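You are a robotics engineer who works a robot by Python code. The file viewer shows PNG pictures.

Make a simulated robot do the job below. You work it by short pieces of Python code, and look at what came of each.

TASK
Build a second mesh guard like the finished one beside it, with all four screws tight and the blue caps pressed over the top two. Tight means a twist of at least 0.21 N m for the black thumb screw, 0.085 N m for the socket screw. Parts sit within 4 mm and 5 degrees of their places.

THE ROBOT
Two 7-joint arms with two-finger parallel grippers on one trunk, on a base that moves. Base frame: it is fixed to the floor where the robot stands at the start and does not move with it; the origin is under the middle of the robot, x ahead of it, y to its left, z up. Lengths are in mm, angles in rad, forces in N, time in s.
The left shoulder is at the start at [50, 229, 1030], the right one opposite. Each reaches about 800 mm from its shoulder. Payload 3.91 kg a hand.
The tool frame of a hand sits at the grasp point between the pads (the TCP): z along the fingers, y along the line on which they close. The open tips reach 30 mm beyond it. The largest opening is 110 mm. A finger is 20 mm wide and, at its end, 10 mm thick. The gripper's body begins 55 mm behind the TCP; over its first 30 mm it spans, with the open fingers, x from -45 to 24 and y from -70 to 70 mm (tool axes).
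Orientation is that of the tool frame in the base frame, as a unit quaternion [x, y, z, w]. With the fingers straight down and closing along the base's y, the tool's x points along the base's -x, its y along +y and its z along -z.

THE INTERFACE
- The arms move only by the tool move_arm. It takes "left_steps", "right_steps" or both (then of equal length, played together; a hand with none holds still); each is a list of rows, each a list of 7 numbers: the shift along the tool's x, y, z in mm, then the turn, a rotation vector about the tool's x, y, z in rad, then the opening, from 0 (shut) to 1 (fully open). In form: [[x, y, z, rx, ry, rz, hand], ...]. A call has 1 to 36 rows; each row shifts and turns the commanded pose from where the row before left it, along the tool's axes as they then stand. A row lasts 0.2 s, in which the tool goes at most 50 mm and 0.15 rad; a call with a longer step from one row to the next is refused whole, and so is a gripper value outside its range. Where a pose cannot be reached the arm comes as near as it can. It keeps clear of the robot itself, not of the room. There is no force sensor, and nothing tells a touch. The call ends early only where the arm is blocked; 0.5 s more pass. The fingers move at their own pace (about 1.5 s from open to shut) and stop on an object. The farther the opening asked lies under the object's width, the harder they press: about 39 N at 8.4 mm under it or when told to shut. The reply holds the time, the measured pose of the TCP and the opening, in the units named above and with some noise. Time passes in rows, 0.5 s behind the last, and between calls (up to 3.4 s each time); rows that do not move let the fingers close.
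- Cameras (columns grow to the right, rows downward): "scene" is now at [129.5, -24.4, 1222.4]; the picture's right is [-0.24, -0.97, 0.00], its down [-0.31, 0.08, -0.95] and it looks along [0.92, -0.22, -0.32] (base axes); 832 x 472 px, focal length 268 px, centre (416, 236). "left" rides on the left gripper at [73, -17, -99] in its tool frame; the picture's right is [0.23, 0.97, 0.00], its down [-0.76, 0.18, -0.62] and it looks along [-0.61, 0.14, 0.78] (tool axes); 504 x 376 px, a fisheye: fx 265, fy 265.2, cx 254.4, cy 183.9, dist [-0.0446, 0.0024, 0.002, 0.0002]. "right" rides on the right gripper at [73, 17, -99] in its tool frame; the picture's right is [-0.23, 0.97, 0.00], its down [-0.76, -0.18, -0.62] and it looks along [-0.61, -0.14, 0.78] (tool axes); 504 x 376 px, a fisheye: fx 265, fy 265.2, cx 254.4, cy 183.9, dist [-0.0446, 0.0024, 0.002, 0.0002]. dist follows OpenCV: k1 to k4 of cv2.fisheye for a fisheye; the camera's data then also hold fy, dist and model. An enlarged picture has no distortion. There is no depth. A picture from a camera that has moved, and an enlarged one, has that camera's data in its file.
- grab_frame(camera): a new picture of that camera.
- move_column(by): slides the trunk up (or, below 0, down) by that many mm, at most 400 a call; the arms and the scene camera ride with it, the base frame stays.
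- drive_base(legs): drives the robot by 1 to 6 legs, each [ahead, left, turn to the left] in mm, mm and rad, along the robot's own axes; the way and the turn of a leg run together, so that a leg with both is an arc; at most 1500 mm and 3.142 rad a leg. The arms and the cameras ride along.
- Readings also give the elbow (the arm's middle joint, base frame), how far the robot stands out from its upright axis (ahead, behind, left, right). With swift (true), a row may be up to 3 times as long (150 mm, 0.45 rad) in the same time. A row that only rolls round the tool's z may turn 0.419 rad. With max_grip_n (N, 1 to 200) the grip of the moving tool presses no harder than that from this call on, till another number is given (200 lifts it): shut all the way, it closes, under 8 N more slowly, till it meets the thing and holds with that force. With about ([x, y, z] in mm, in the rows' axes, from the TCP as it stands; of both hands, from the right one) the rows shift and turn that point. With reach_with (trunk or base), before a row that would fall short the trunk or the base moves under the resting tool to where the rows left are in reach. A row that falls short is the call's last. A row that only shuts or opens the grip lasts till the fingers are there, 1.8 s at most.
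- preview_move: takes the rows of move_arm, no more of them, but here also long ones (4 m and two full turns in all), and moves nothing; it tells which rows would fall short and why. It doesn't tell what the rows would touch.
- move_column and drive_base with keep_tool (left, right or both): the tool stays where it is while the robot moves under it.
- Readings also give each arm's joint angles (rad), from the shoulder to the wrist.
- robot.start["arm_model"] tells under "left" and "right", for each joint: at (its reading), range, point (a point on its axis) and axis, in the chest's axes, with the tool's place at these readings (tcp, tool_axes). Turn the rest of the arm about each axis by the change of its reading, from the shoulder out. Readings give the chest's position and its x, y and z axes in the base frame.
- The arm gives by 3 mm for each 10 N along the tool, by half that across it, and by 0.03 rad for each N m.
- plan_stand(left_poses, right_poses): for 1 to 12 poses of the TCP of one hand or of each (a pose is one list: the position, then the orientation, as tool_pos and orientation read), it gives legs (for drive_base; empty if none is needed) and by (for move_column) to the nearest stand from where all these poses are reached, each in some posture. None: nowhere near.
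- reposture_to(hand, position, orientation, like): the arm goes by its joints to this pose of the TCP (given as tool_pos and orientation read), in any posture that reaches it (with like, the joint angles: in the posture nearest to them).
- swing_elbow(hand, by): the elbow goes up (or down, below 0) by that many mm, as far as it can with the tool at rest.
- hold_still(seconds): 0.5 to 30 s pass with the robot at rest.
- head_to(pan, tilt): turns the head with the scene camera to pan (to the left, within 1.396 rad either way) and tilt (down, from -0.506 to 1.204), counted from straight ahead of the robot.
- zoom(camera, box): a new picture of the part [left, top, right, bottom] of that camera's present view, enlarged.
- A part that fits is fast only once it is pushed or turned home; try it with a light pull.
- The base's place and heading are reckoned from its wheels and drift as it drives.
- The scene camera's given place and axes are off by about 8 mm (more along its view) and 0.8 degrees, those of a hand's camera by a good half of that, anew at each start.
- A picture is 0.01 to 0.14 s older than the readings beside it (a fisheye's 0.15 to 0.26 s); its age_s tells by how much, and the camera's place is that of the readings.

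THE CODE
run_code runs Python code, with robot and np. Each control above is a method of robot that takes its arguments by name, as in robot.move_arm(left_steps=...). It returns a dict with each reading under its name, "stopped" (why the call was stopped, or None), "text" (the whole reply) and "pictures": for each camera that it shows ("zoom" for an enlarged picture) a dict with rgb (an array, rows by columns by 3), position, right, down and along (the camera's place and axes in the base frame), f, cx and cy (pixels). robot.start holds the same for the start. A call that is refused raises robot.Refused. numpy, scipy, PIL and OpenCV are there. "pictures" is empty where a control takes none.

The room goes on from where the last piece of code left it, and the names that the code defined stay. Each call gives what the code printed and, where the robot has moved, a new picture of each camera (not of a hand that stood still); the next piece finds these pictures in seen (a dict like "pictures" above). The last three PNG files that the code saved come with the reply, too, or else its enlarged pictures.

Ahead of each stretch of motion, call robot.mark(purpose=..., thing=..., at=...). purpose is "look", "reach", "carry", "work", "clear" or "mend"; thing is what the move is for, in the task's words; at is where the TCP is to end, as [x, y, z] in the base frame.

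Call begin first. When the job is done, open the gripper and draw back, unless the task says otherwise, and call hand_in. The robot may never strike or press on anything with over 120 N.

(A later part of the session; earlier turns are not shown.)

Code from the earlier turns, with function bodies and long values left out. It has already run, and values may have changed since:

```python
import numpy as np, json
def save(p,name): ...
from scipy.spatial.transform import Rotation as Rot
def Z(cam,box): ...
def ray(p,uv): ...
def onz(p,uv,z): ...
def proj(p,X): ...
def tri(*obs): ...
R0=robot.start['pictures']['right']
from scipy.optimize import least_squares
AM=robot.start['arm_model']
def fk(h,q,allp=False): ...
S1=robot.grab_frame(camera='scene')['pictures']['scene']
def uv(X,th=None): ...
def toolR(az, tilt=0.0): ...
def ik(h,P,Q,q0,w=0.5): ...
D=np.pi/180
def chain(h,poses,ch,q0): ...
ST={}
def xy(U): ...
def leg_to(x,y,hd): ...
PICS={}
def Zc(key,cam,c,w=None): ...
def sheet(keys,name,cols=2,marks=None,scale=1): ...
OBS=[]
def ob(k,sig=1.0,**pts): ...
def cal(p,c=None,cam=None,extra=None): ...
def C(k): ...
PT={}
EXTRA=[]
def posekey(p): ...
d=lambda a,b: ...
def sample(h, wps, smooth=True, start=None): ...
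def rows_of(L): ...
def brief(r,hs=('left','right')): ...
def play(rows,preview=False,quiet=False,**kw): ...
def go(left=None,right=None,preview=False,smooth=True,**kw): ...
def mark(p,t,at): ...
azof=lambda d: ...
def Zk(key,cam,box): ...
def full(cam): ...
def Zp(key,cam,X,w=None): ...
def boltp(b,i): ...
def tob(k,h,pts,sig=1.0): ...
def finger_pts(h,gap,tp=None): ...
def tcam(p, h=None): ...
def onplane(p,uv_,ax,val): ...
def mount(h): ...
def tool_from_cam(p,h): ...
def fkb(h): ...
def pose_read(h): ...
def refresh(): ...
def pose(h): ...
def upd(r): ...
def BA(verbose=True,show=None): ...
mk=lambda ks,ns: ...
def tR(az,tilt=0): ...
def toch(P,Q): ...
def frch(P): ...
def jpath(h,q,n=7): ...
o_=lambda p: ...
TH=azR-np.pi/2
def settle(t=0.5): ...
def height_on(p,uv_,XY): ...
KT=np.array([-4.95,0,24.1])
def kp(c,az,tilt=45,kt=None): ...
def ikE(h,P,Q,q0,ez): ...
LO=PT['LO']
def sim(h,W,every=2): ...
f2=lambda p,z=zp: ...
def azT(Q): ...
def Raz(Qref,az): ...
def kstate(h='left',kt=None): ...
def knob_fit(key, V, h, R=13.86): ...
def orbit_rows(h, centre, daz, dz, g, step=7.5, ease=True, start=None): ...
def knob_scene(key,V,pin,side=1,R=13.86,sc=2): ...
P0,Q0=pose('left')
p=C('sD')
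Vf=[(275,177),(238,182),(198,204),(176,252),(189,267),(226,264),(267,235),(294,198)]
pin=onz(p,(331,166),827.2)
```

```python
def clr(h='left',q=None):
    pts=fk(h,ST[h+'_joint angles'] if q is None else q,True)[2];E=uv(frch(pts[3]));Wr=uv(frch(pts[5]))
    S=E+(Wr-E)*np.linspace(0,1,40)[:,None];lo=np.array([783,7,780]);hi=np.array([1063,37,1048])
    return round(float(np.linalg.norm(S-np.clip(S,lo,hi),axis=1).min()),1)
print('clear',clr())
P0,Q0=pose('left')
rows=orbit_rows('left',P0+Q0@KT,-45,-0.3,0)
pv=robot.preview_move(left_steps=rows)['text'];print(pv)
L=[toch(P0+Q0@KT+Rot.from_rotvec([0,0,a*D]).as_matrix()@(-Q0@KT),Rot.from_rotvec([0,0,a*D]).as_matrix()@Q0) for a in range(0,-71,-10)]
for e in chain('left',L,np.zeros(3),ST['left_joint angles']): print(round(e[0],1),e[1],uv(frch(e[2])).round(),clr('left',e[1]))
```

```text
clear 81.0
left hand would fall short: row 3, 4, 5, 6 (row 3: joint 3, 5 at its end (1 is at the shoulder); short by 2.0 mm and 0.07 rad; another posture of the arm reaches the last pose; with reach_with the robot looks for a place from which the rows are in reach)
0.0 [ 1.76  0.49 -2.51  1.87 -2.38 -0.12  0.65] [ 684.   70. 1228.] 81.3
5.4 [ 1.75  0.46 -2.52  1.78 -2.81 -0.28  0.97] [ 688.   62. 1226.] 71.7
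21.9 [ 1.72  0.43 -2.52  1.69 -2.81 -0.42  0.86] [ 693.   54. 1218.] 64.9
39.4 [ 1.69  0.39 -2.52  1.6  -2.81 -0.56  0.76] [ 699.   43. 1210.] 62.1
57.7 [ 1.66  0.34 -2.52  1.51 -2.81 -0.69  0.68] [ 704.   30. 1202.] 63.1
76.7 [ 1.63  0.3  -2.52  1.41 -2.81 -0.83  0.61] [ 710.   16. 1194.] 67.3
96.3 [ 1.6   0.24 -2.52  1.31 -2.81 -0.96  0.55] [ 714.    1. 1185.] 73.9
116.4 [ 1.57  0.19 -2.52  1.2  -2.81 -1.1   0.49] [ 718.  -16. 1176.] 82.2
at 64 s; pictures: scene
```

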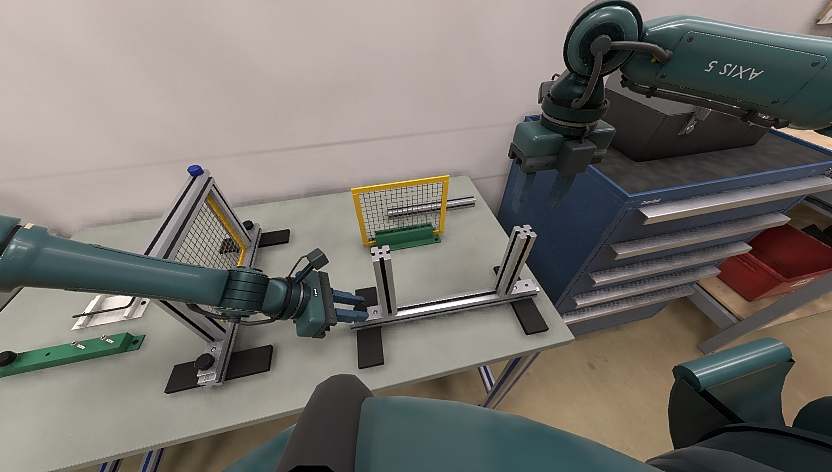

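```python
import time
AX={h:[np.array(a)/np.linalg.norm(a) for a in AM[h]['axis']] for h in AM};PN={h:np.array(AM[h]['point']) for h in AM}
LIM=np.array(AM['left']['range'])
def rod(a,t):
    K=np.array([[0,-a[2],a[1]],[a[2],0,-a[0]],[-a[1],a[0],0]]);return np.eye(3)+np.sin(t)*K+(1-np.cos(t))*K@K
def fkj(h,q):
    R=np.eye(3);t=np.zeros(3);pts=[];ax=[]
    for i in range(7):
        pts.append(R@PN[h][i]+t);ax.append(R@AX[h][i]);Ri=rod(AX[h][i],q[i]-AM[h]['at'][i]);t=R@(PN[h][i]-Ri@PN[h][i])+t;R=R@Ri
    P=R@np.array(AM[h]['tcp'])+t;Q=R@np.array(AM[h]['tool_axes']).T;pts=np.array(pts);ax=np.array(ax)
    return P,Q,pts,np.vstack([np.cross(ax,P-pts).T,200*ax.T])
def dik(h,P,Q,q,it=4,lam=1.0):
    for _ in range(it):
        p,R,pts,J=fkj(h,q);E=Q@R.T;w=np.array([E[2,1]-E[1,2],E[0,2]-E[2,0],E[1,0]-E[0,1]])/2
        if np.trace(E)<2.5: w=Rot.from_matrix(E).as_rotvec()
        e=np.r_[P-p,200*w];dq=J.T@np.linalg.solve(J@J.T+lam*np.eye(6),e);q=q+dq*min(1,0.5/max(np.abs(dq).max(),1e-9))
    return q,np.linalg.norm(e),pts
wrap=lambda q:(q+np.pi)%(2*np.pi)-np.pi
rng=np.random.default_rng(0)
def solutions(h,P,Q,n=40):
    out=[]
    for _ in range(n):
        q,e,pts=dik(h,P,Q,rng.uniform(LIM[:,0],LIM[:,1]),25,20.);q=wrap(q)
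        if e<0.5:
            for qq in (q,wrap(q*np.array([1,1,1,1,1,-1,1])+np.array([0,0,0,0,np.pi,0,np.pi]))):
                if (qq>LIM[:,0]+.1).all() and (qq<LIM[:,1]-.1).all() and all(np.abs(qq-o).max()>0.2 for o in out): out.append(qq)
    return out
def gclear(E,Wr):
    S=E+(Wr-E)*np.linspace(0,1,25)[:,None];return np.linalg.norm(S-np.clip(S,[783,7,780],[1063,37,1048]),axis=1).min()
def stroke_eval(h,ch,kn,tilt,q,azm):
    res={}
    for sgn in(-1,1):
        qq=q.copy();a=azm;last=None
        while True:
            R=toolR(a*D,tilt*D);qq,e,pts=dik(h,kn-R@KT-ch,R,qq,3)
            ok=e<1 and (qq>LIM[:,0]+.2).all() and (qq<LIM[:,1]-.2).all() and abs(qq[5])>0.25 and qq[3]>0.4 and gclear(pts[3]+ch,pts[5]+ch)>75 and pts[3][2]+ch[2]>880
            if not ok or not(-5>=a*(1 if h=='left' else -1)>=-155): break
            last=(a,qq.copy(),pts[3]+ch);a+=sgn*10
        res[sgn]=last
    return res
t0=time.time();R_=[]
for vv in(-380,-450,-520):
  for zc in(1060,1190,1280):
    for tilt in(38,45,55):
      ch=np.array([376,vv,zc]);kn=np.array([783.5,-259.5,843]);R=toolR(-75*D,tilt*D);best=None
      for q in solutions('left',kn-R@KT-ch,R,14):
        r_=stroke_eval('left',ch,kn,tilt,q,-75)
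        if r_[1] and r_[-1]:
            s=r_[1][0]-r_[-1][0]
            if best is None or s>best[0]: best=(s,r_,q)
      if best: print(vv,zc,tilt,best[0],best[1][1][0],best[1][-1][0],best[1][1][1],best[1][-1][1],best[1][1][2].round())
print(time.time()-t0)
```

```text
-380 1060 45 30 -65 -95 [ 0.58  0.98 -0.65  2.24 -1.82  1.1  -0.19] [ 0.72  0.86 -0.69  1.94 -1.42  1.37 -0.85] [539. 100. 916.]
-380 1060 55 20 -65 -85 [ 0.32  0.96 -0.45  2.24  1.38 -0.95  2.78] [ 0.47  0.88 -0.49  2.01  1.72 -1.2   2.32] [502.  98. 891.]
-380 1190 38 110 -35 -145 [ 0.17  0.67 -0.63  2.21 -2.66  1.22  0.28] [ 0.83  0.5  -0.94  1.38 -1.58  1.8  -1.78] [483.  31. 945.]
-380 1190 45 50 -45 -95 [ 0.54  1.   -1.13  2.18 -2.57  0.74  0.45] [ 0.82  0.93 -1.22  1.76 -1.33  0.96 -1.15] [ 526.  101. 1039.]
-380 1190 55 40 -45 -85 [ 0.04  0.86 -0.63  2.16 -2.52  0.63  0.08] [ 0.39  0.87 -0.75  1.79 -1.39  0.95 -1.16] [450.  76. 980.]
-380 1280 38 110 -45 -155 [ 0.36  0.82 -1.03  1.94 -2.58  0.77  0.25] [ 0.95  0.41 -1.35  1.07 -1.47  1.6  -2.12] [ 514.   65. 1075.]
-380 1280 45 110 -45 -155 [ 0.01  0.67 -0.62  1.94 -2.53  0.74 -0.12] [ 0.86  0.31 -1.1   0.88 -1.6   1.79 -2.22] [ 445.   31. 1029.]
-380 1280 55 100 -35 -135 [-0.26  0.4  -0.35  1.94 -2.63  0.6  -0.29] [ 0.73  0.36 -0.87  0.86 -1.51  1.75 -2.07] [370. -35. 997.]
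-450 1060 38 100 -55 -155 [ 1.76  1.31 -1.95  2.27 -1.65  0.72 -0.01] [ 1.62  0.75 -1.79  1.49 -0.91  1.67 -2.  ] [ 523.   74. 1071.]
-450 1060 45 100 -55 -155 [ 2.02  1.34 -2.3   2.28 -1.62  0.5  -0.09] [ 1.69  0.69 -1.97  1.38 -0.73  1.68 -2.12] [ 508.   78. 1085.]
-450 1060 55 60 -55 -115 [ 0.03  1.21 -0.22  2.28  1.46 -0.74  2.8 ] [ 0.69  0.8  -0.54  1.59  1.97 -1.76  1.78] [449.  68. 948.]
-450 1190 38 120 -35 -155 [ 1.21  1.18 -1.85  2.21 -2.62  0.67  0.89] [ 1.37  0.67 -1.83  1.33 -1.04  1.5  -2.16] [ 552.   58. 1137.]
-450 1190 45 110 -35 -145 [ 0.31  1.16 -0.92  2.22 -2.63  0.68  0.56] [ 0.94  0.66 -1.14  1.25 -1.32  1.78 -1.99] [ 481.   56. 1061.]
-450 1190 55 80 -15 -95 [-0.39 -0.12  0.08  2.28  0.32 -1.    2.67] [ 0.21  0.49 -0.06  1.6   1.48 -1.7   1.73] [ 328. -256.  897.]
-450 1280 38 110 -45 -155 [ 0.71  1.08 -1.47  1.93 -2.5   0.48  0.4 ] [ 1.07  0.56 -1.59  1.09 -1.27  1.52 -2.26] [ 534.   43. 1157.]
-450 1280 45 100 -35 -135 [-0.26  0.45 -0.17  1.97 -2.48  0.87 -0.4 ] [ 0.62  0.48 -0.69  1.07 -1.72  1.8  -2.06] [ 374.  -90. 1003.]
-450 1280 55 80 -65 -145 [ 0.66  1.09 -1.46  1.68  2.53 -0.31  1.4 ] [ 1.04  0.42 -1.64  0.65  2.18 -1.71  0.72] [ 526.   45. 1155.]
-520 1060 38 90 -45 -135 [ 1.13  1.52 -1.29  2.26 -1.65  0.8  -0.06] [ 1.25  1.   -1.26  1.54 -1.09  1.77 -1.77] [ 460.   18. 1050.]
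-520 1060 45 90 -45 -135 [ 1.4   1.59 -1.64  2.27 -1.62  0.61 -0.15] [ 1.44  0.99 -1.58  1.44 -0.88  1.71 -1.9 ] [ 441.   19. 1056.]
-520 1060 55 80 -55 -135 [ 1.74  1.62 -2.06  2.16 -1.04  0.5  -0.89] [ 1.65  0.9  -2.    1.29 -0.57  1.7  -2.1 ] [ 430.   19. 1051.]
-520 1190 38 130 -25 -155 [ 1.29  1.34 -1.95  2.21 -2.66  0.61  0.98] [ 1.4   0.78 -1.89  1.29 -1.04  1.54 -2.31] [ 509.    7. 1158.]
-520 1190 45 100 -55 -155 [ 0.94  1.4  -1.55  1.99 -1.37  0.36 -0.75] [ 1.16  0.73 -1.5   1.13 -1.19  1.8  -2.31] [ 485.   11. 1147.]
-520 1190 55 90 -55 -145 [ 0.99  1.41 -1.71  1.93 -0.45  0.25 -1.69] [ 1.24  0.7  -1.75  0.95 -0.85  1.78 -2.36] [ 482.   12. 1150.]
-520 1280 38 110 -25 -135 [-0.27  0.49 -0.05  1.98 -2.53  1.   -0.25] [ 0.57  0.6  -0.61  1.14 -1.8   1.81 -2.13] [ 373. -147. 1010.]
-520 1280 45 100 -55 -155 [ 0.45  1.21 -1.17  1.75 -1.32  0.34 -0.99] [ 0.94  0.56 -1.3   0.83 -1.43  1.78 -2.49] [ 488.   -8. 1168.]
-520 1280 55 90 -55 -145 [ 0.58  1.22 -1.43  1.67 -0.19  0.29 -2.09] [ 1.06  0.45 -1.76  0.49 -0.89  1.79 -2.61] [ 497.   -7. 1177.]
6.670646905899048
at 64 s; pictures: none, as the robot has not moved
```

```python
P0,Q0=pose('left')
mark('clear','black thumb screw',P0)
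play({'left':[[0,0,0,0,0,0,0.36]]});settle();kstate()
Zc('lT','left',(262,157),110);Zp('sU','scene',LO+[0,0,15])
sheet(['lT'],'a.png',1,scale=2);sheet(['sU'],'b.png',1,scale=2)
```

```text
t 65.1 stopped None
left [ 706.29 -417.59  863.59] az 267.25 zaxis [-0.0354, -0.7123, -0.701] gap 39.6 q [1.752, 0.471, -2.513, 1.857, -2.381, -0.115, 0.648] elb [684.4, -88.4, 1227.7]
  > left joints allow a turn about the tool's z of: [4.014, -2.618]
knob by cam/read/fk [ 784.62 -261.46  843.35] [ 783.04 -260.98  843.15] [ 785.65 -260.84  842.91] az -79.74 tilt 45.49 gap 39.6
at 66 s; pictures: scene, left, a.png, b.png
```

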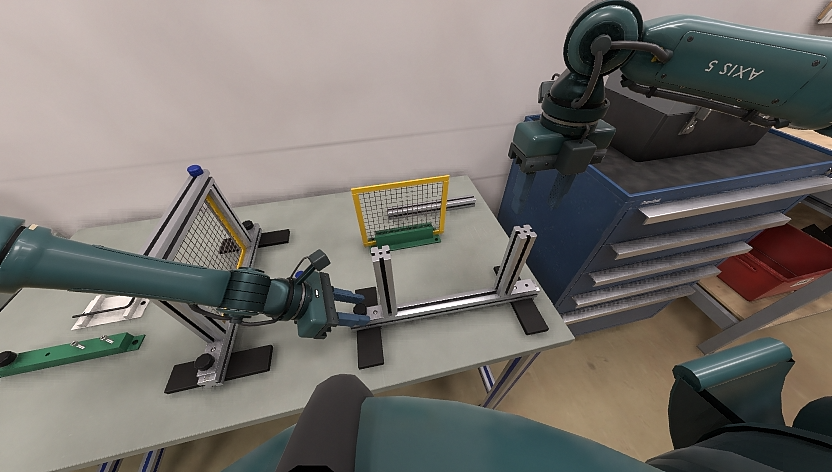

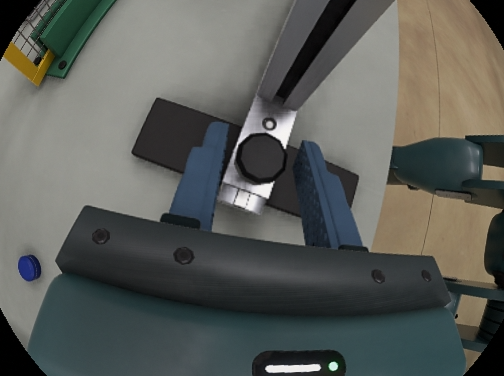

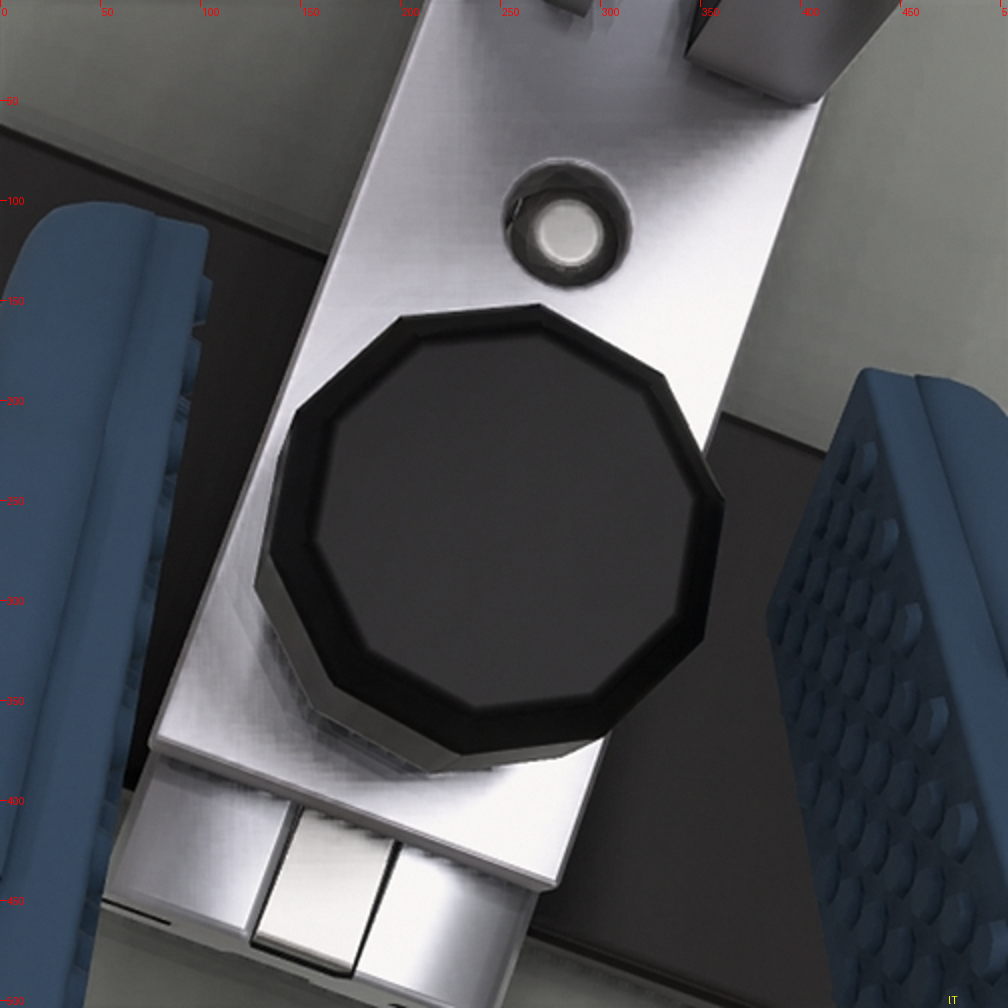

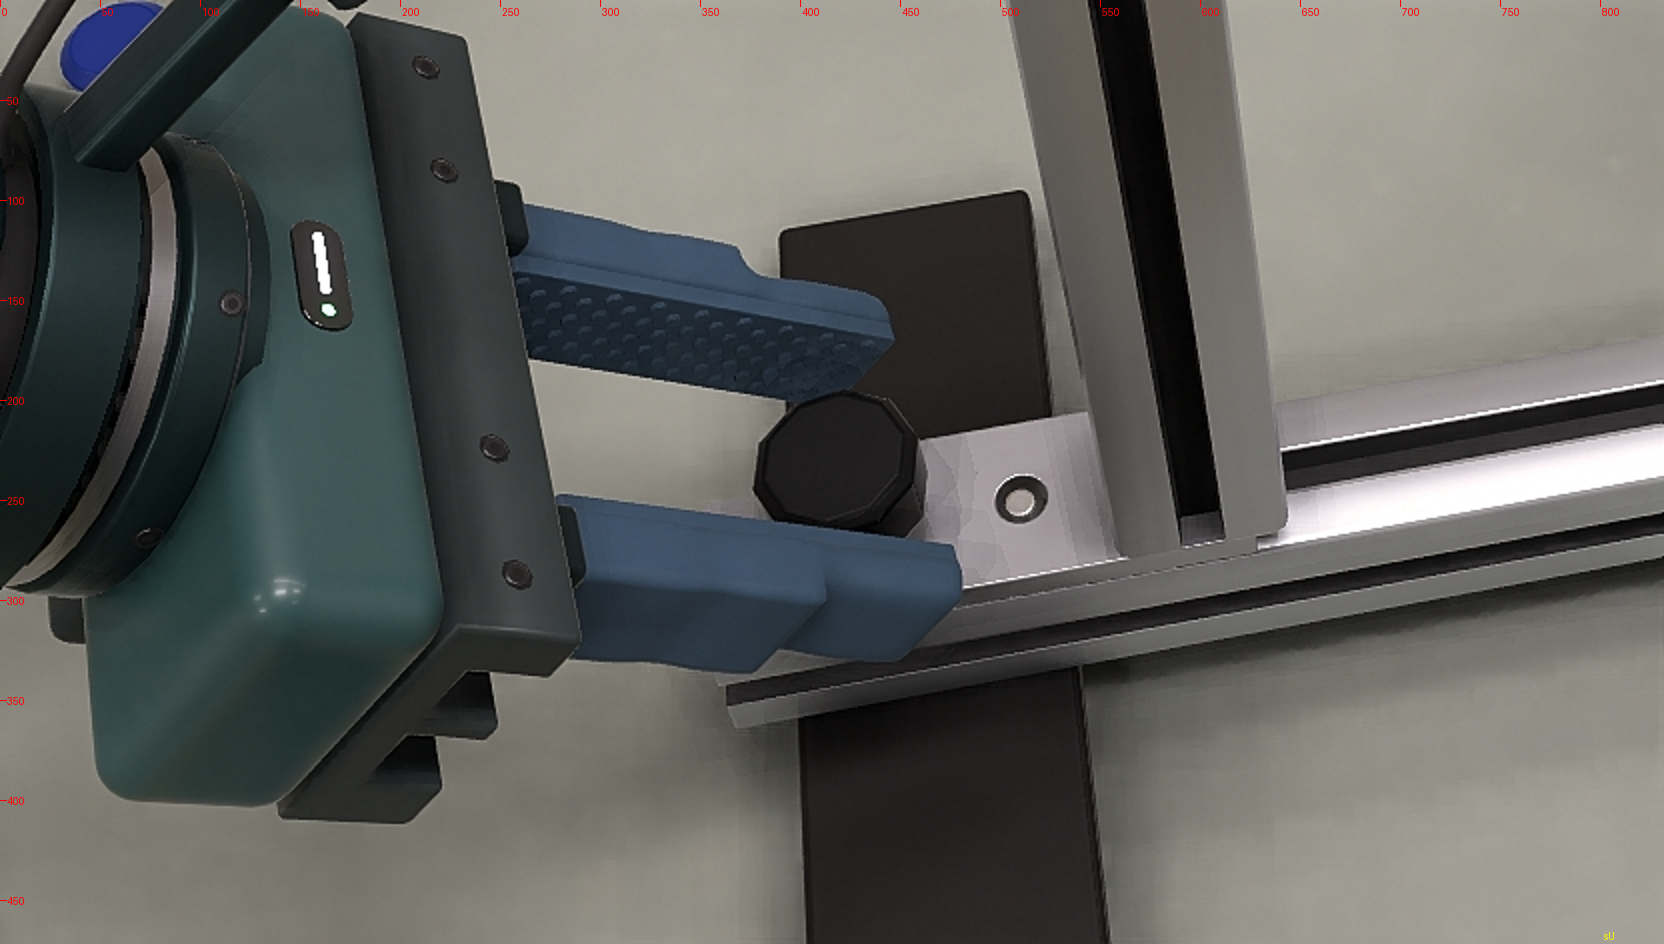

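```python
knob_scene('sU',[(846,391),(888,400),(917,442),(912,490),(880,520),(803,404),(762,440),(755,487)],(1020,502))
knob_fit('lT',[(401,316),(540,304),(665,375),(725,502),(704,639),(600,735),(459,755),(333,685),(270,552),(297,410)],'left')
q=C('lT');print('pin',f2((569,231),827.2),'corners',f2((556,884)),f2((157,740)))
for vv in(-480,-520,-560):
  for tilt in (38,45):
    for az in(35,55,75):
        ch=np.array([376,vv,1192]);kn=np.array([783.5,-624.3,846]);R=toolR(az*D,tilt*D)
        S=[s for s in solutions('left',kn-R@KT-ch,R,25) if s[5]>0 and s[4]<0 and s[2]<0]
        if S:
            s=max(S,key=lambda s:np.minimum(s-LIM[:,0],LIM[:,1]-s).min());print(vv,tilt,az,s,(fkj('left',s)[2][3]+ch).round())
        else: print(vv,tilt,az,None)
```

```text
pin [ 784.01 -287.05  827.2 ] chamfer z over plate 22.01 vertex az 25.5 rms 0.74
knob [ 784.79 -260.18  847.01] vertex az 27.5 in tool [-3.21 -0.39 20.66] rel az -0.8 rms 0.10
pin [ 784.66 -288.96  827.2 ] corners [ 770.24 -244.17  828.2 ] [ 799.45 -243.92  828.2 ]
-480 38 35 None
-480 38 55 None
-480 38 75 None
-480 45 35 None
-480 45 55 None
-480 45 75 None
-520 38 35 None
-520 38 55 None
-520 38 75 None
-520 45 35 None
-520 45 55 None
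-520 45 75 None
-560 38 35 [ 1.19 -0.17 -1.78  1.48 -2.42  1.86  2.3 ] [ 705. -404. 1075.]
-560 38 55 None
-560 38 75 None
-560 45 35 None
-560 45 55 None
-560 45 75 None
at 66 s; pictures: none, as the robot has not moved
```

```python
def asfull(k):
    p=dict(PICS[k]);p.update(f=265.0,cx=254.4,cy=183.9,fy=265.2,dist=R0['dist'],model='fisheye');return cal(p)
A=asfull('rH');B=cal(PICS['rKnee']);Cc=asfull('rM');Ld=asfull('lT')
X,e=tri((A,(172,122)),(B,(205,10)));print('right knee',uv(X),e)
X,e=tri((A,(178,30)),(cal(PICS['lF2']),(392,55)));print('left knee?',uv(X),e)
X,e=tri((A,(190,125)),(B,(219,18)));print('right knee front',uv(X),e)
print('chest',uv(ST['chest position']))
for n,p in (('legL',(302,337)),('legR',(558,323)),('other',(272,340))): print(n,uv(onz(cal(S1,cam='scene'),p,0)))
f=cal(full('scene'));print('legR now',uv(onz(f,(487,402),0)),'edge',uv(onz(f,(575,340),782)),uv(onz(f,(100,445),782)),uv(onz(f,(300,410),782)))
print('bar',uv(onz(f,(388,212),812)),uv(onz(f,(475,200),812)),'mesh',uv(onz(f,(375,252),785)),uv(onz(f,(441,241),785)))
```

```text
right knee [ 507.88 -455.61  411.8 ] [9.59, 9.59]
left knee? [ 510.82 -166.64  531.27] [11.61, 11.61]
right knee front [ 561.61 -453.38  415.29] [5.33, 5.33]
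chest [ 377.65 -311.42 1191.7 ]
legL [651.39 525.58   0.  ]
legR [ 688.21 -645.6     0.  ]
other [640.95 656.67   0.  ]
legR now [ 734.53 -666.69    0.  ] edge [ 665.52 -686.37  782.  ] [658.26 183.94 782.  ] [ 646.09 -136.92  782.  ]
bar [1116.39 -351.64  812.  ] [1118.48 -626.17  812.  ] mesh [ 988.83 -298.7   785.  ] [ 992.79 -484.92  785.  ]
at 66 s; pictures: none, as the robot has not moved
```

```python
P0,Q0=pose('left')
WL=[dict(p=P0+[0,0,35],v=20),dict(p=xy([755,-225,960]),R=tR(-55,35)),dict(p=xy([715,-200,1040]),R=tR(-40,22))]
WR=[dict(p=xy([715,-540,1075]),R=tR(15,22),g=0.45)]
go(left=WL,right=WR,preview=True);sim('left',WL,3);sim('right',WR,3)
```

```text
10 rows: right hand would fall short: row 5 (row 5: joint 4 at its end (1 is at the shoulder); short by 6.0 mm and 0.035 rad; the last pose is in reach with the trunk moved by -50.0 mm; with reach_with the robot looks for a place from which the rows are in reach)
0.0 [ 1.75  0.48 -2.51  1.86 -2.38 -0.11  0.64] elb [ 686.   67. 1225.] wr [ 758. -115.  997.] tcp [ 782. -248.  864.]
0.0 [ 1.92  0.52 -2.51  2.03 -2.48  0.03  0.91] elb [ 670.   79. 1270.] wr [ 740. -118. 1053.] tcp [ 775. -242.  914.]
0.0 [ 2.11  0.56 -2.46  2.28 -2.29  0.4   1.11] elb [ 645.   86. 1317.] wr [ 693. -135. 1119.] tcp [ 753. -224.  963.]
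0.0 [ 2.47  0.5  -2.43  2.4  -1.6   0.56  0.96] elb [ 592.   67. 1400.] wr [ 663. -153. 1208.] tcp [ 718. -202. 1033.]
0.0 [ 2.49  0.5  -2.42  2.4  -1.54  0.59  0.94] elb [ 586.   68. 1404.] wr [ 660. -154. 1216.] tcp [ 715. -200. 1040.]
0.0 [ 1.89  1.13 -1.67  2.02 -1.36  1.69  0.95] elb [ 599. -801. 1238.] wr [ 786. -569. 1277.] tcp [ 786. -570. 1087.]
0.0 [ 1.91  1.32 -1.63  2.43 -1.55  1.51  0.98] elb [ 548. -827. 1222.] wr [ 680. -560. 1260.] tcp [ 733. -547. 1078.]
18.6 [ 0.78  1.04 -0.36  2.46 -1.71  1.96  0.89] elb [ 583. -793. 1089.] wr [ 646. -558. 1251.] tcp [ 715. -540. 1075.]
at 66 s; pictures: scene
```

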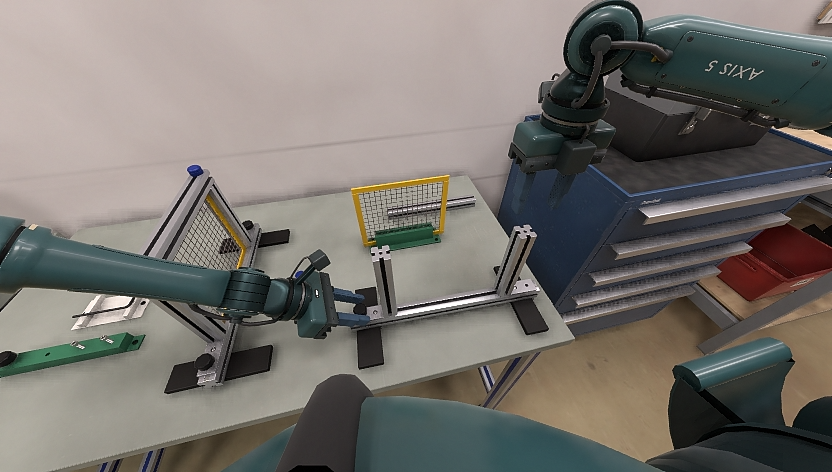

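```python
WR=[dict(p=xy([765,-540,1120]),R=tR(15,20),g=0.45)]
rows={'left':rows_of(sample('left',WL)),'right':rows_of(sample('right',WR))}
n=max(map(len,rows.values()));pv=robot.preview_move(**{h+'_steps':v+[[0,0,0,0,0,0,v[-1][6]]]*(n-len(v)) for h,v in rows.items()})['text'];print(pv)
if 'every row' in pv:
    mark('clear','black thumb screw',WL[-1]['p']);play(rows);settle()
    print(uv(ST['left_elbow']),uv(ST['right_elbow']))
    Zp('sU','scene',LO+[0,0,15]);sheet(['sU'],'b.png',1,scale=2)
```

```text
every row is in reach
t 67.9 stopped None
left [ 651.75 -353.14 1040.53] az 306.56 zaxis [0.2178, -0.3014, -0.9283] gap 39.6 q [2.183, 0.728, -2.089, 2.395, -1.625, 0.93, 0.89] elb [618.2, -13.5, 1322.0]
right [ 623.44 -698.04 1121.78] az 1.72 zaxis [0.3439, 0.0134, -0.9389] gap 49.8 q [1.957, 1.237, -1.55, 2.302, -1.485, 1.543, 0.878] elb [363.6, -922.9, 1233.6]
  > left joints allow a turn about the tool's z of: [3.84, -2.094]
  > right joints allow a turn about the tool's z of: [2.094, -3.84]
[ 605.39  125.93 1322.  ] [ 561.91 -817.44 1233.6 ]
at 68 s; pictures: scene, right, left, b.png
```

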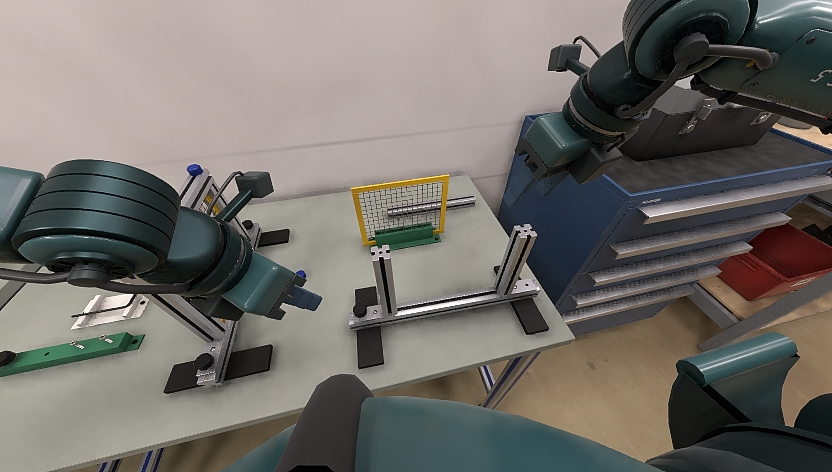

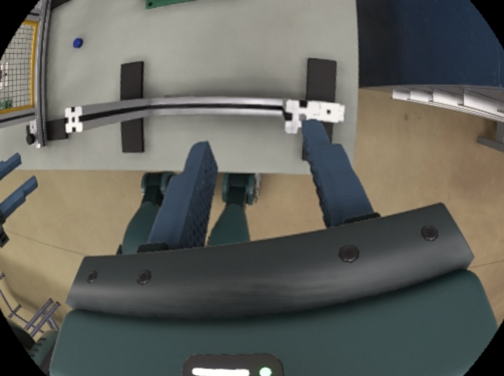

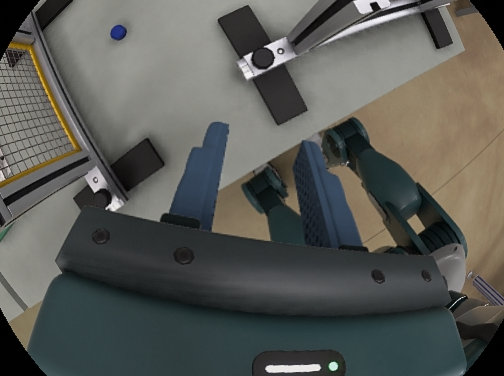

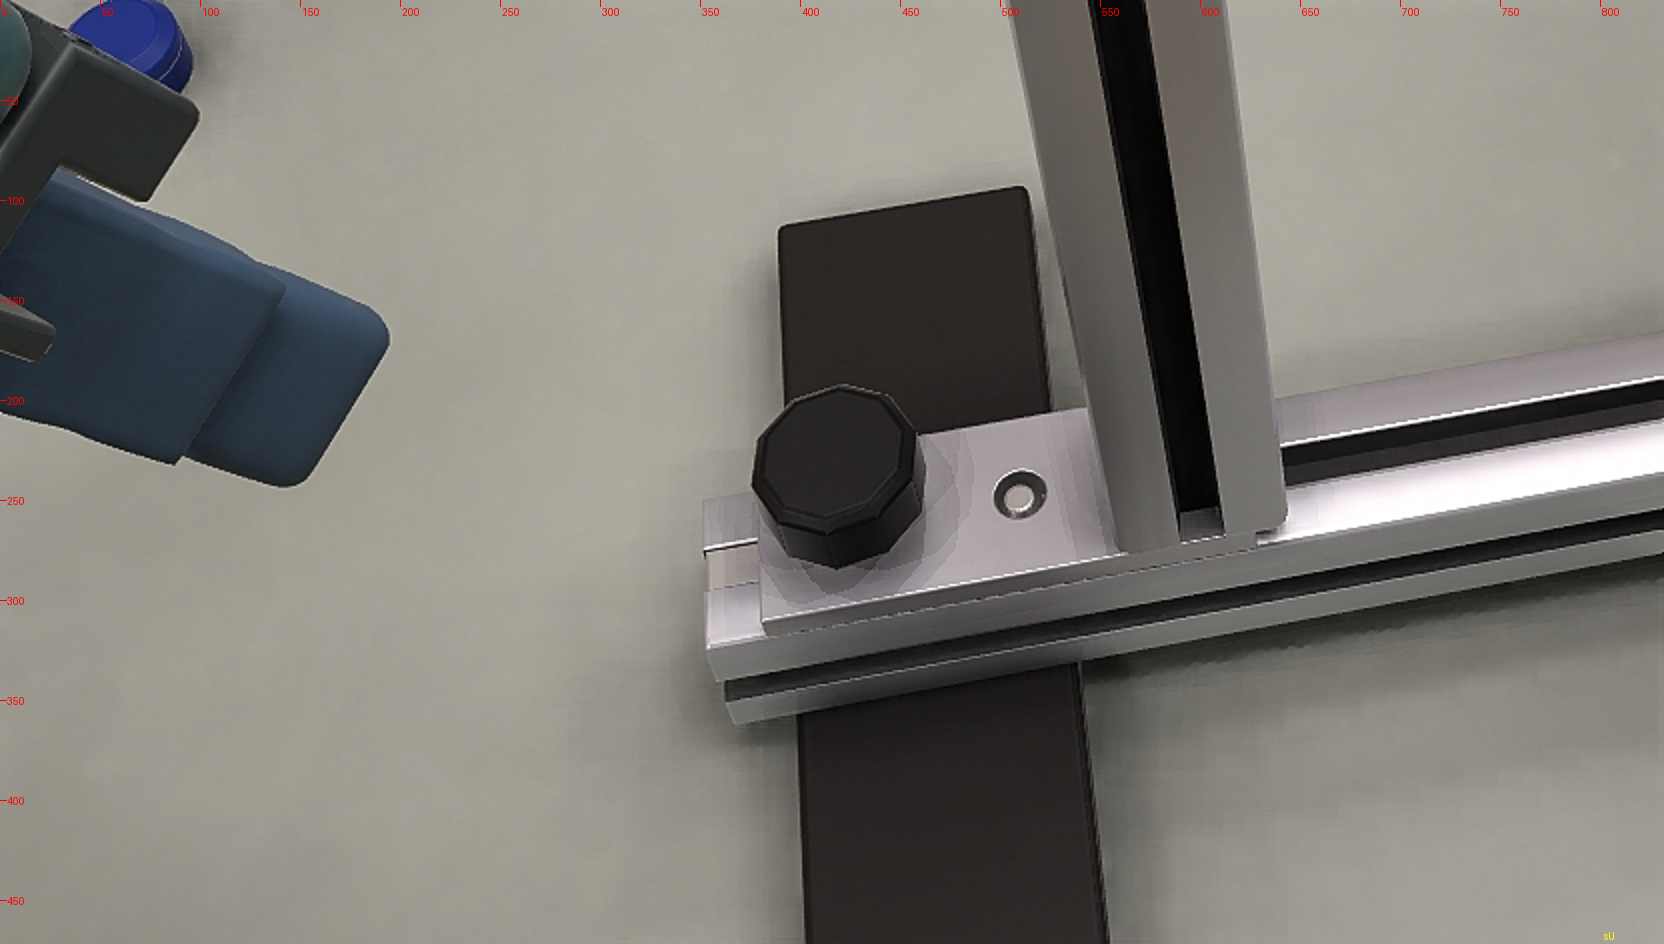

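```python
Zc('rP','right',(315,110));Zc('rQ','right',(75,100),90);Zc('lU','left',(272,55));Zc('lV','left',(118,35),70);Zp('sW','scene',xy([943,-109,796]));Zc('sX','scene',(400,215),170)
sheet(['rP','rQ','lU','lV'],'a.png',2);sheet(['sW','sX'],'b.png',2)
```

```text
at 68 s; pictures: a.png, b.png
```

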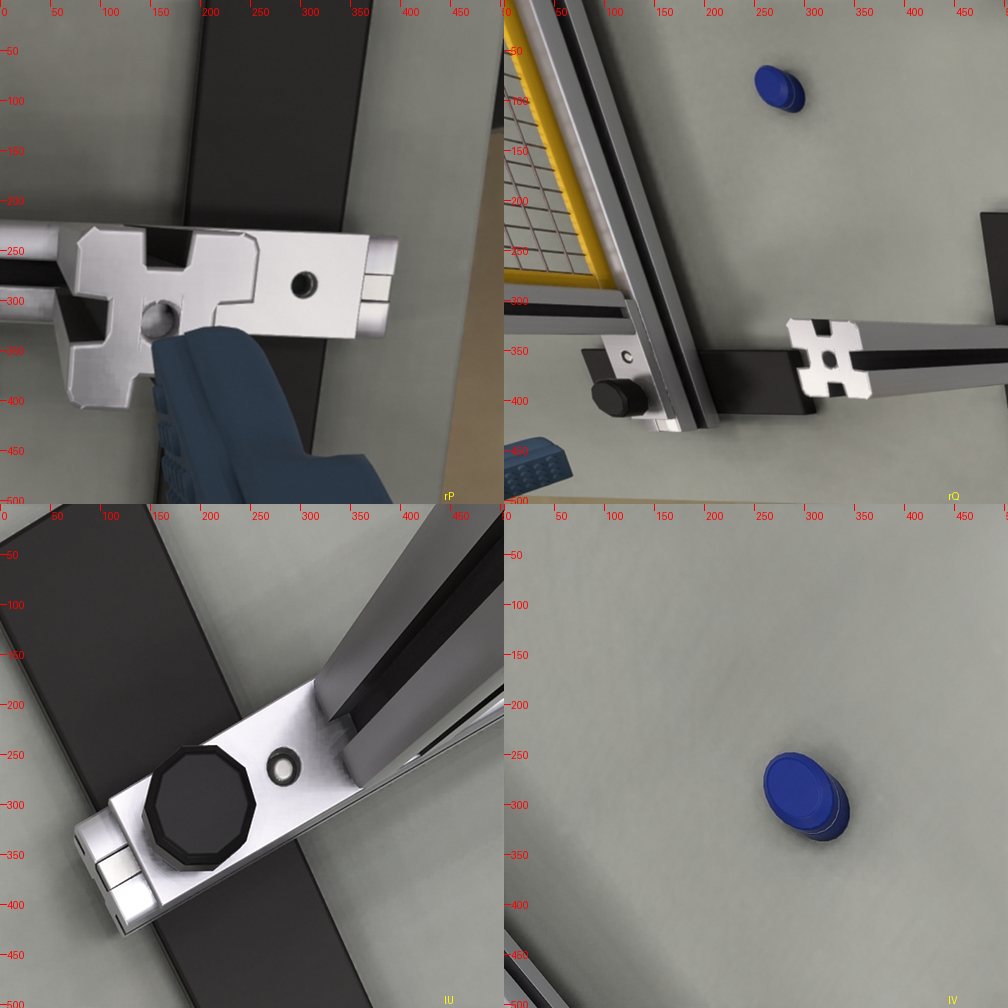

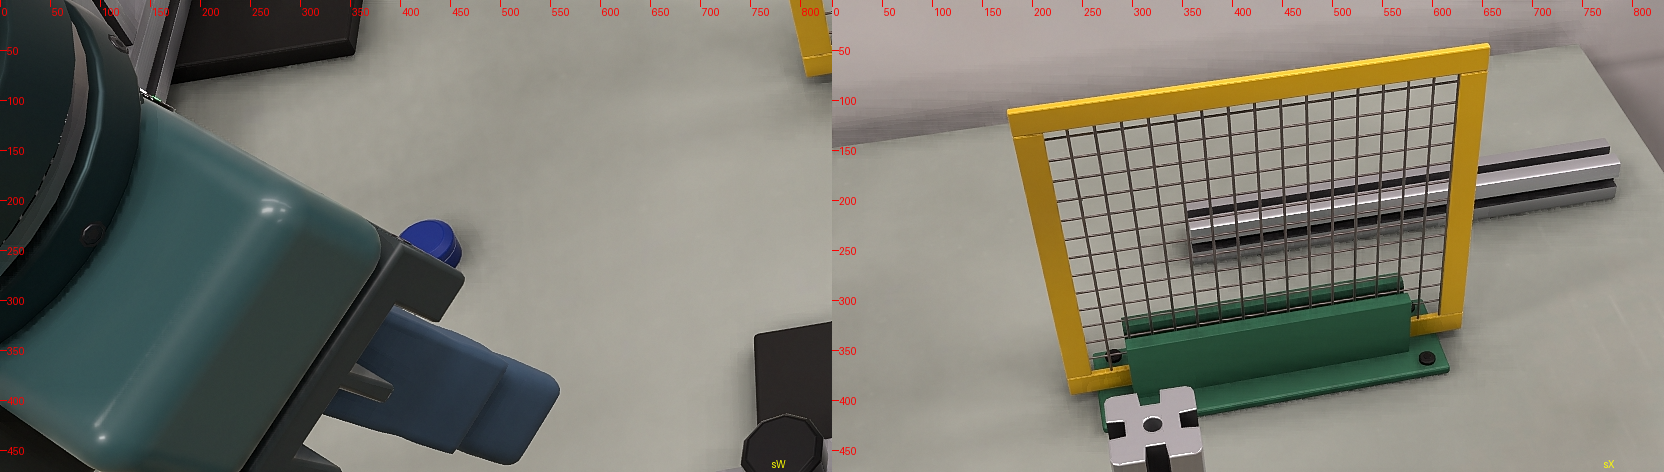

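```python
ob('rP',RT=(160.5,319),RO=(304,284.5));ob('rM',RT=(263.5,258));ob('rN',RA=(248,277),RO=(347,251));ob('sT',RT=(481,78),RO=(488.5,344),RA=(431.5,354.5))
ob('rQ',LT=(325.5,359),CAP2=(266.5,83));ob('lV',CAP2=(291,285));ob('sG',CAP2=(479.5,85));ob('lH',CAP2=(43.5,382));ob('sX',LT=(320.5,424.5));ob('lU',LA=(283.5,265))
EXTRA.append(lambda P:[(P['LT'][2]-P['RT'][2])/0.3,(P['RO'][2]-P['LO'][2])/0.3,(P['LT'][2]-P['LO'][2]-(P['P1T'][2]-P['P1O'][2]))/0.3])
BA()
for k,n,p,s in OBS:
    if n in PT and k in('rP','rM','rN','rQ','rB','rA','rH','rK','lU','lV','lP'): print(k,n,uv(onz(C(k),p,PT[n][2]))-uv(PT[n]))
```

```text
scene [-2.27  0.47  5.7 ] [ 3.2  -4.06 12.79] +- [0.87 0.78 0.73] [1.81 1.86 1.46]
left [-3.17 -1.19  1.1 ] [-2.64 -9.04 -0.68] +- [0.19 0.28 0.66] [1.3  1.43 1.26]
right [-0.82 -0.06  2.97] [ 2.98 -6.32  0.91] +- [0.16 0.28 0.65] [1.38 1.32 1.29]
LH [ 705.17 -429.11  821.57] +- [0.4  0.35 0.92]
LA [ 698.87 -456.62  825.92] +- [0.35 0.32 0.87]
LB [ 692.27 -485.77  825.87] +- [0.37 0.33 0.88]
RB [ 636.36 -728.86  825.85] +- [0.43 0.49 0.88]
RA [ 629.7  -758.15  825.88] +- [0.44 0.52 0.88]
RH [ 623.18 -785.37  821.63] +- [0.49 0.6  0.93]
P1T [ 642.72 -307.49  966.13] +- [0.35 0.34 0.67]
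P2O [ 825.9  -334.65  785.63] +- [0.52 0.49 1.01]
P1I [ 672.24 -300.97  785.66] +- [0.43 0.48 1.01]
P1O [ 699.46 -294.79  785.64] +- [0.42 0.49 1.  ]
P2T [ 771.05 -315.36  966.07] +- [0.41 0.37 0.69]
P2I [ 799.54 -325.36  785.61] +- [0.49 0.49 1.03]
LO [ 705.47 -429.24  827.03] +- [0.41 0.41 0.94]
LT [ 692.48 -486.15 1007.53] +- [0.43 0.31 0.69]
RT [ 636.79 -729.54 1007.53] +- [0.38 0.43 0.68]
RO [ 623.45 -785.7   826.95] +- [0.5  0.59 0.97]
CAP2 [ 896.61 -318.9   792.63] +- [0.95 0.64 1.54]
bolt [ 23.23  25.2   45.96 -64.43] [0.79] rms 0.5029017336059429 pose dev rms/max 0.5741246891631779 2.312876837673404
  big ('lC', 'P1T', array([358., 139.])) [-2.25 -0.52]
rA LB [-0.96 -1.48  0.  ]
rA LA [-1.19 -1.64  0.  ]
rA LH [-0.59 -1.19  0.  ]
rA P2I [-0.97 -1.92  0.  ]
rA P2O [-1.13 -1.59  0.  ]
rB RH [-0.61 -0.22  0.  ]
rB RA [-0.9 -0.4  0. ]
rB RB [-0.81 -0.7   0.  ]
rH P1T [-0.1 -1.4  0. ]
rH LO [ 0.23 -2.12  0.  ]
rK LO [-0.11 -2.04  0.  ]
rK LA [ 0.09 -2.28  0.  ]
lP RB [-0.17  0.77  0.  ]
lP RA [-0.16  1.04  0.  ]
lP RH [-0.99  0.38  0.  ]
rP RT [ 1.11 -1.6   0.  ]
rP RO [ 0.88 -2.03  0.  ]
rM RT [ 0.35 -0.62  0.  ]
rN RA [ 0.65 -0.98  0.  ]
rN RO [ 0.88 -0.81  0.  ]
rQ LT [ 1.15 -2.82  0.  ]
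rQ CAP2 [ 1.72 -3.87  0.  ]
lV CAP2 [0.35 0.65 0.  ]
lU LA [-0.  -0.2  0. ]
at 68 s; pictures: none, as the robot has not moved
```

```python
def drive_uv(u,v,hd=None):
    T=xy([u,v]);lg=leg_to(T[0],T[1],TH if hd is None else hd);print('leg',lg)
    r=upd(robot.drive_base(legs=[lg]));print(r['stopped'],ST['robot x, y, heading'],uv(ST['chest position']),[l for l in r['text'].split('\n') if not any(l.startswith(k) for k in ('time_s','left_','right_','trunk tr','robot x','chest','head pan'))]);return r
mark('reach','second black thumb screw',xy([735,130,1120]))
drive_uv(350,380);settle()
print(uv(pose('left')[0]),uv(pose('right')[0]))
```

```text
leg [-9.272301493842683, 692.3513350047064, -0.05392254060427143]
None [420.5, 292.0, -0.216] [ 342.83  379.87 1189.4 ] ['stands out: [432.0, 295.0, 493.0, 575.0]']
[ 685.7   478.03 1040.3 ] [ 723.54  134.23 1121.94]
at 75 s; pictures: scene, right, left
```

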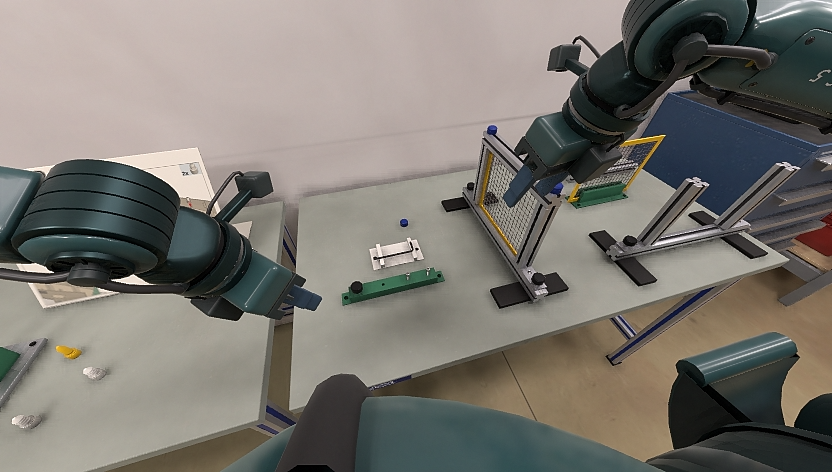

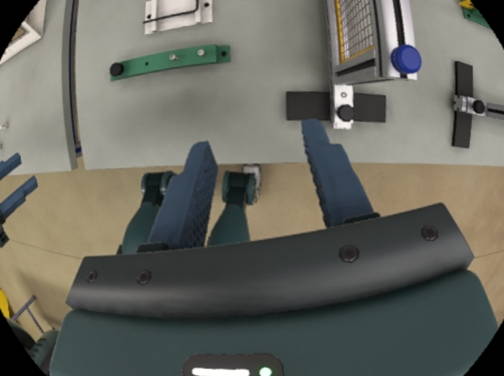

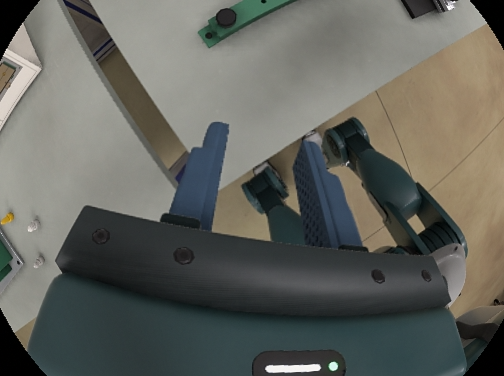

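```python
Zc('s1','scene',(393,280));Zc('l1','left',(226,35),70);Zc('r1','right',(118,68),70);Zc('r2','right',(190,55),70);Zc('s2','scene',(520,200),170);Zc('r3','right',(400,55),90)
sheet(['s1'],'a.png',1,scale=2);sheet(['l1','r1','r2','r3'],'b.png',2);sheet(['s2'],'c.png',1,scale=2)
```

```text
at 75 s; pictures: a.png, b.png, c.png
```

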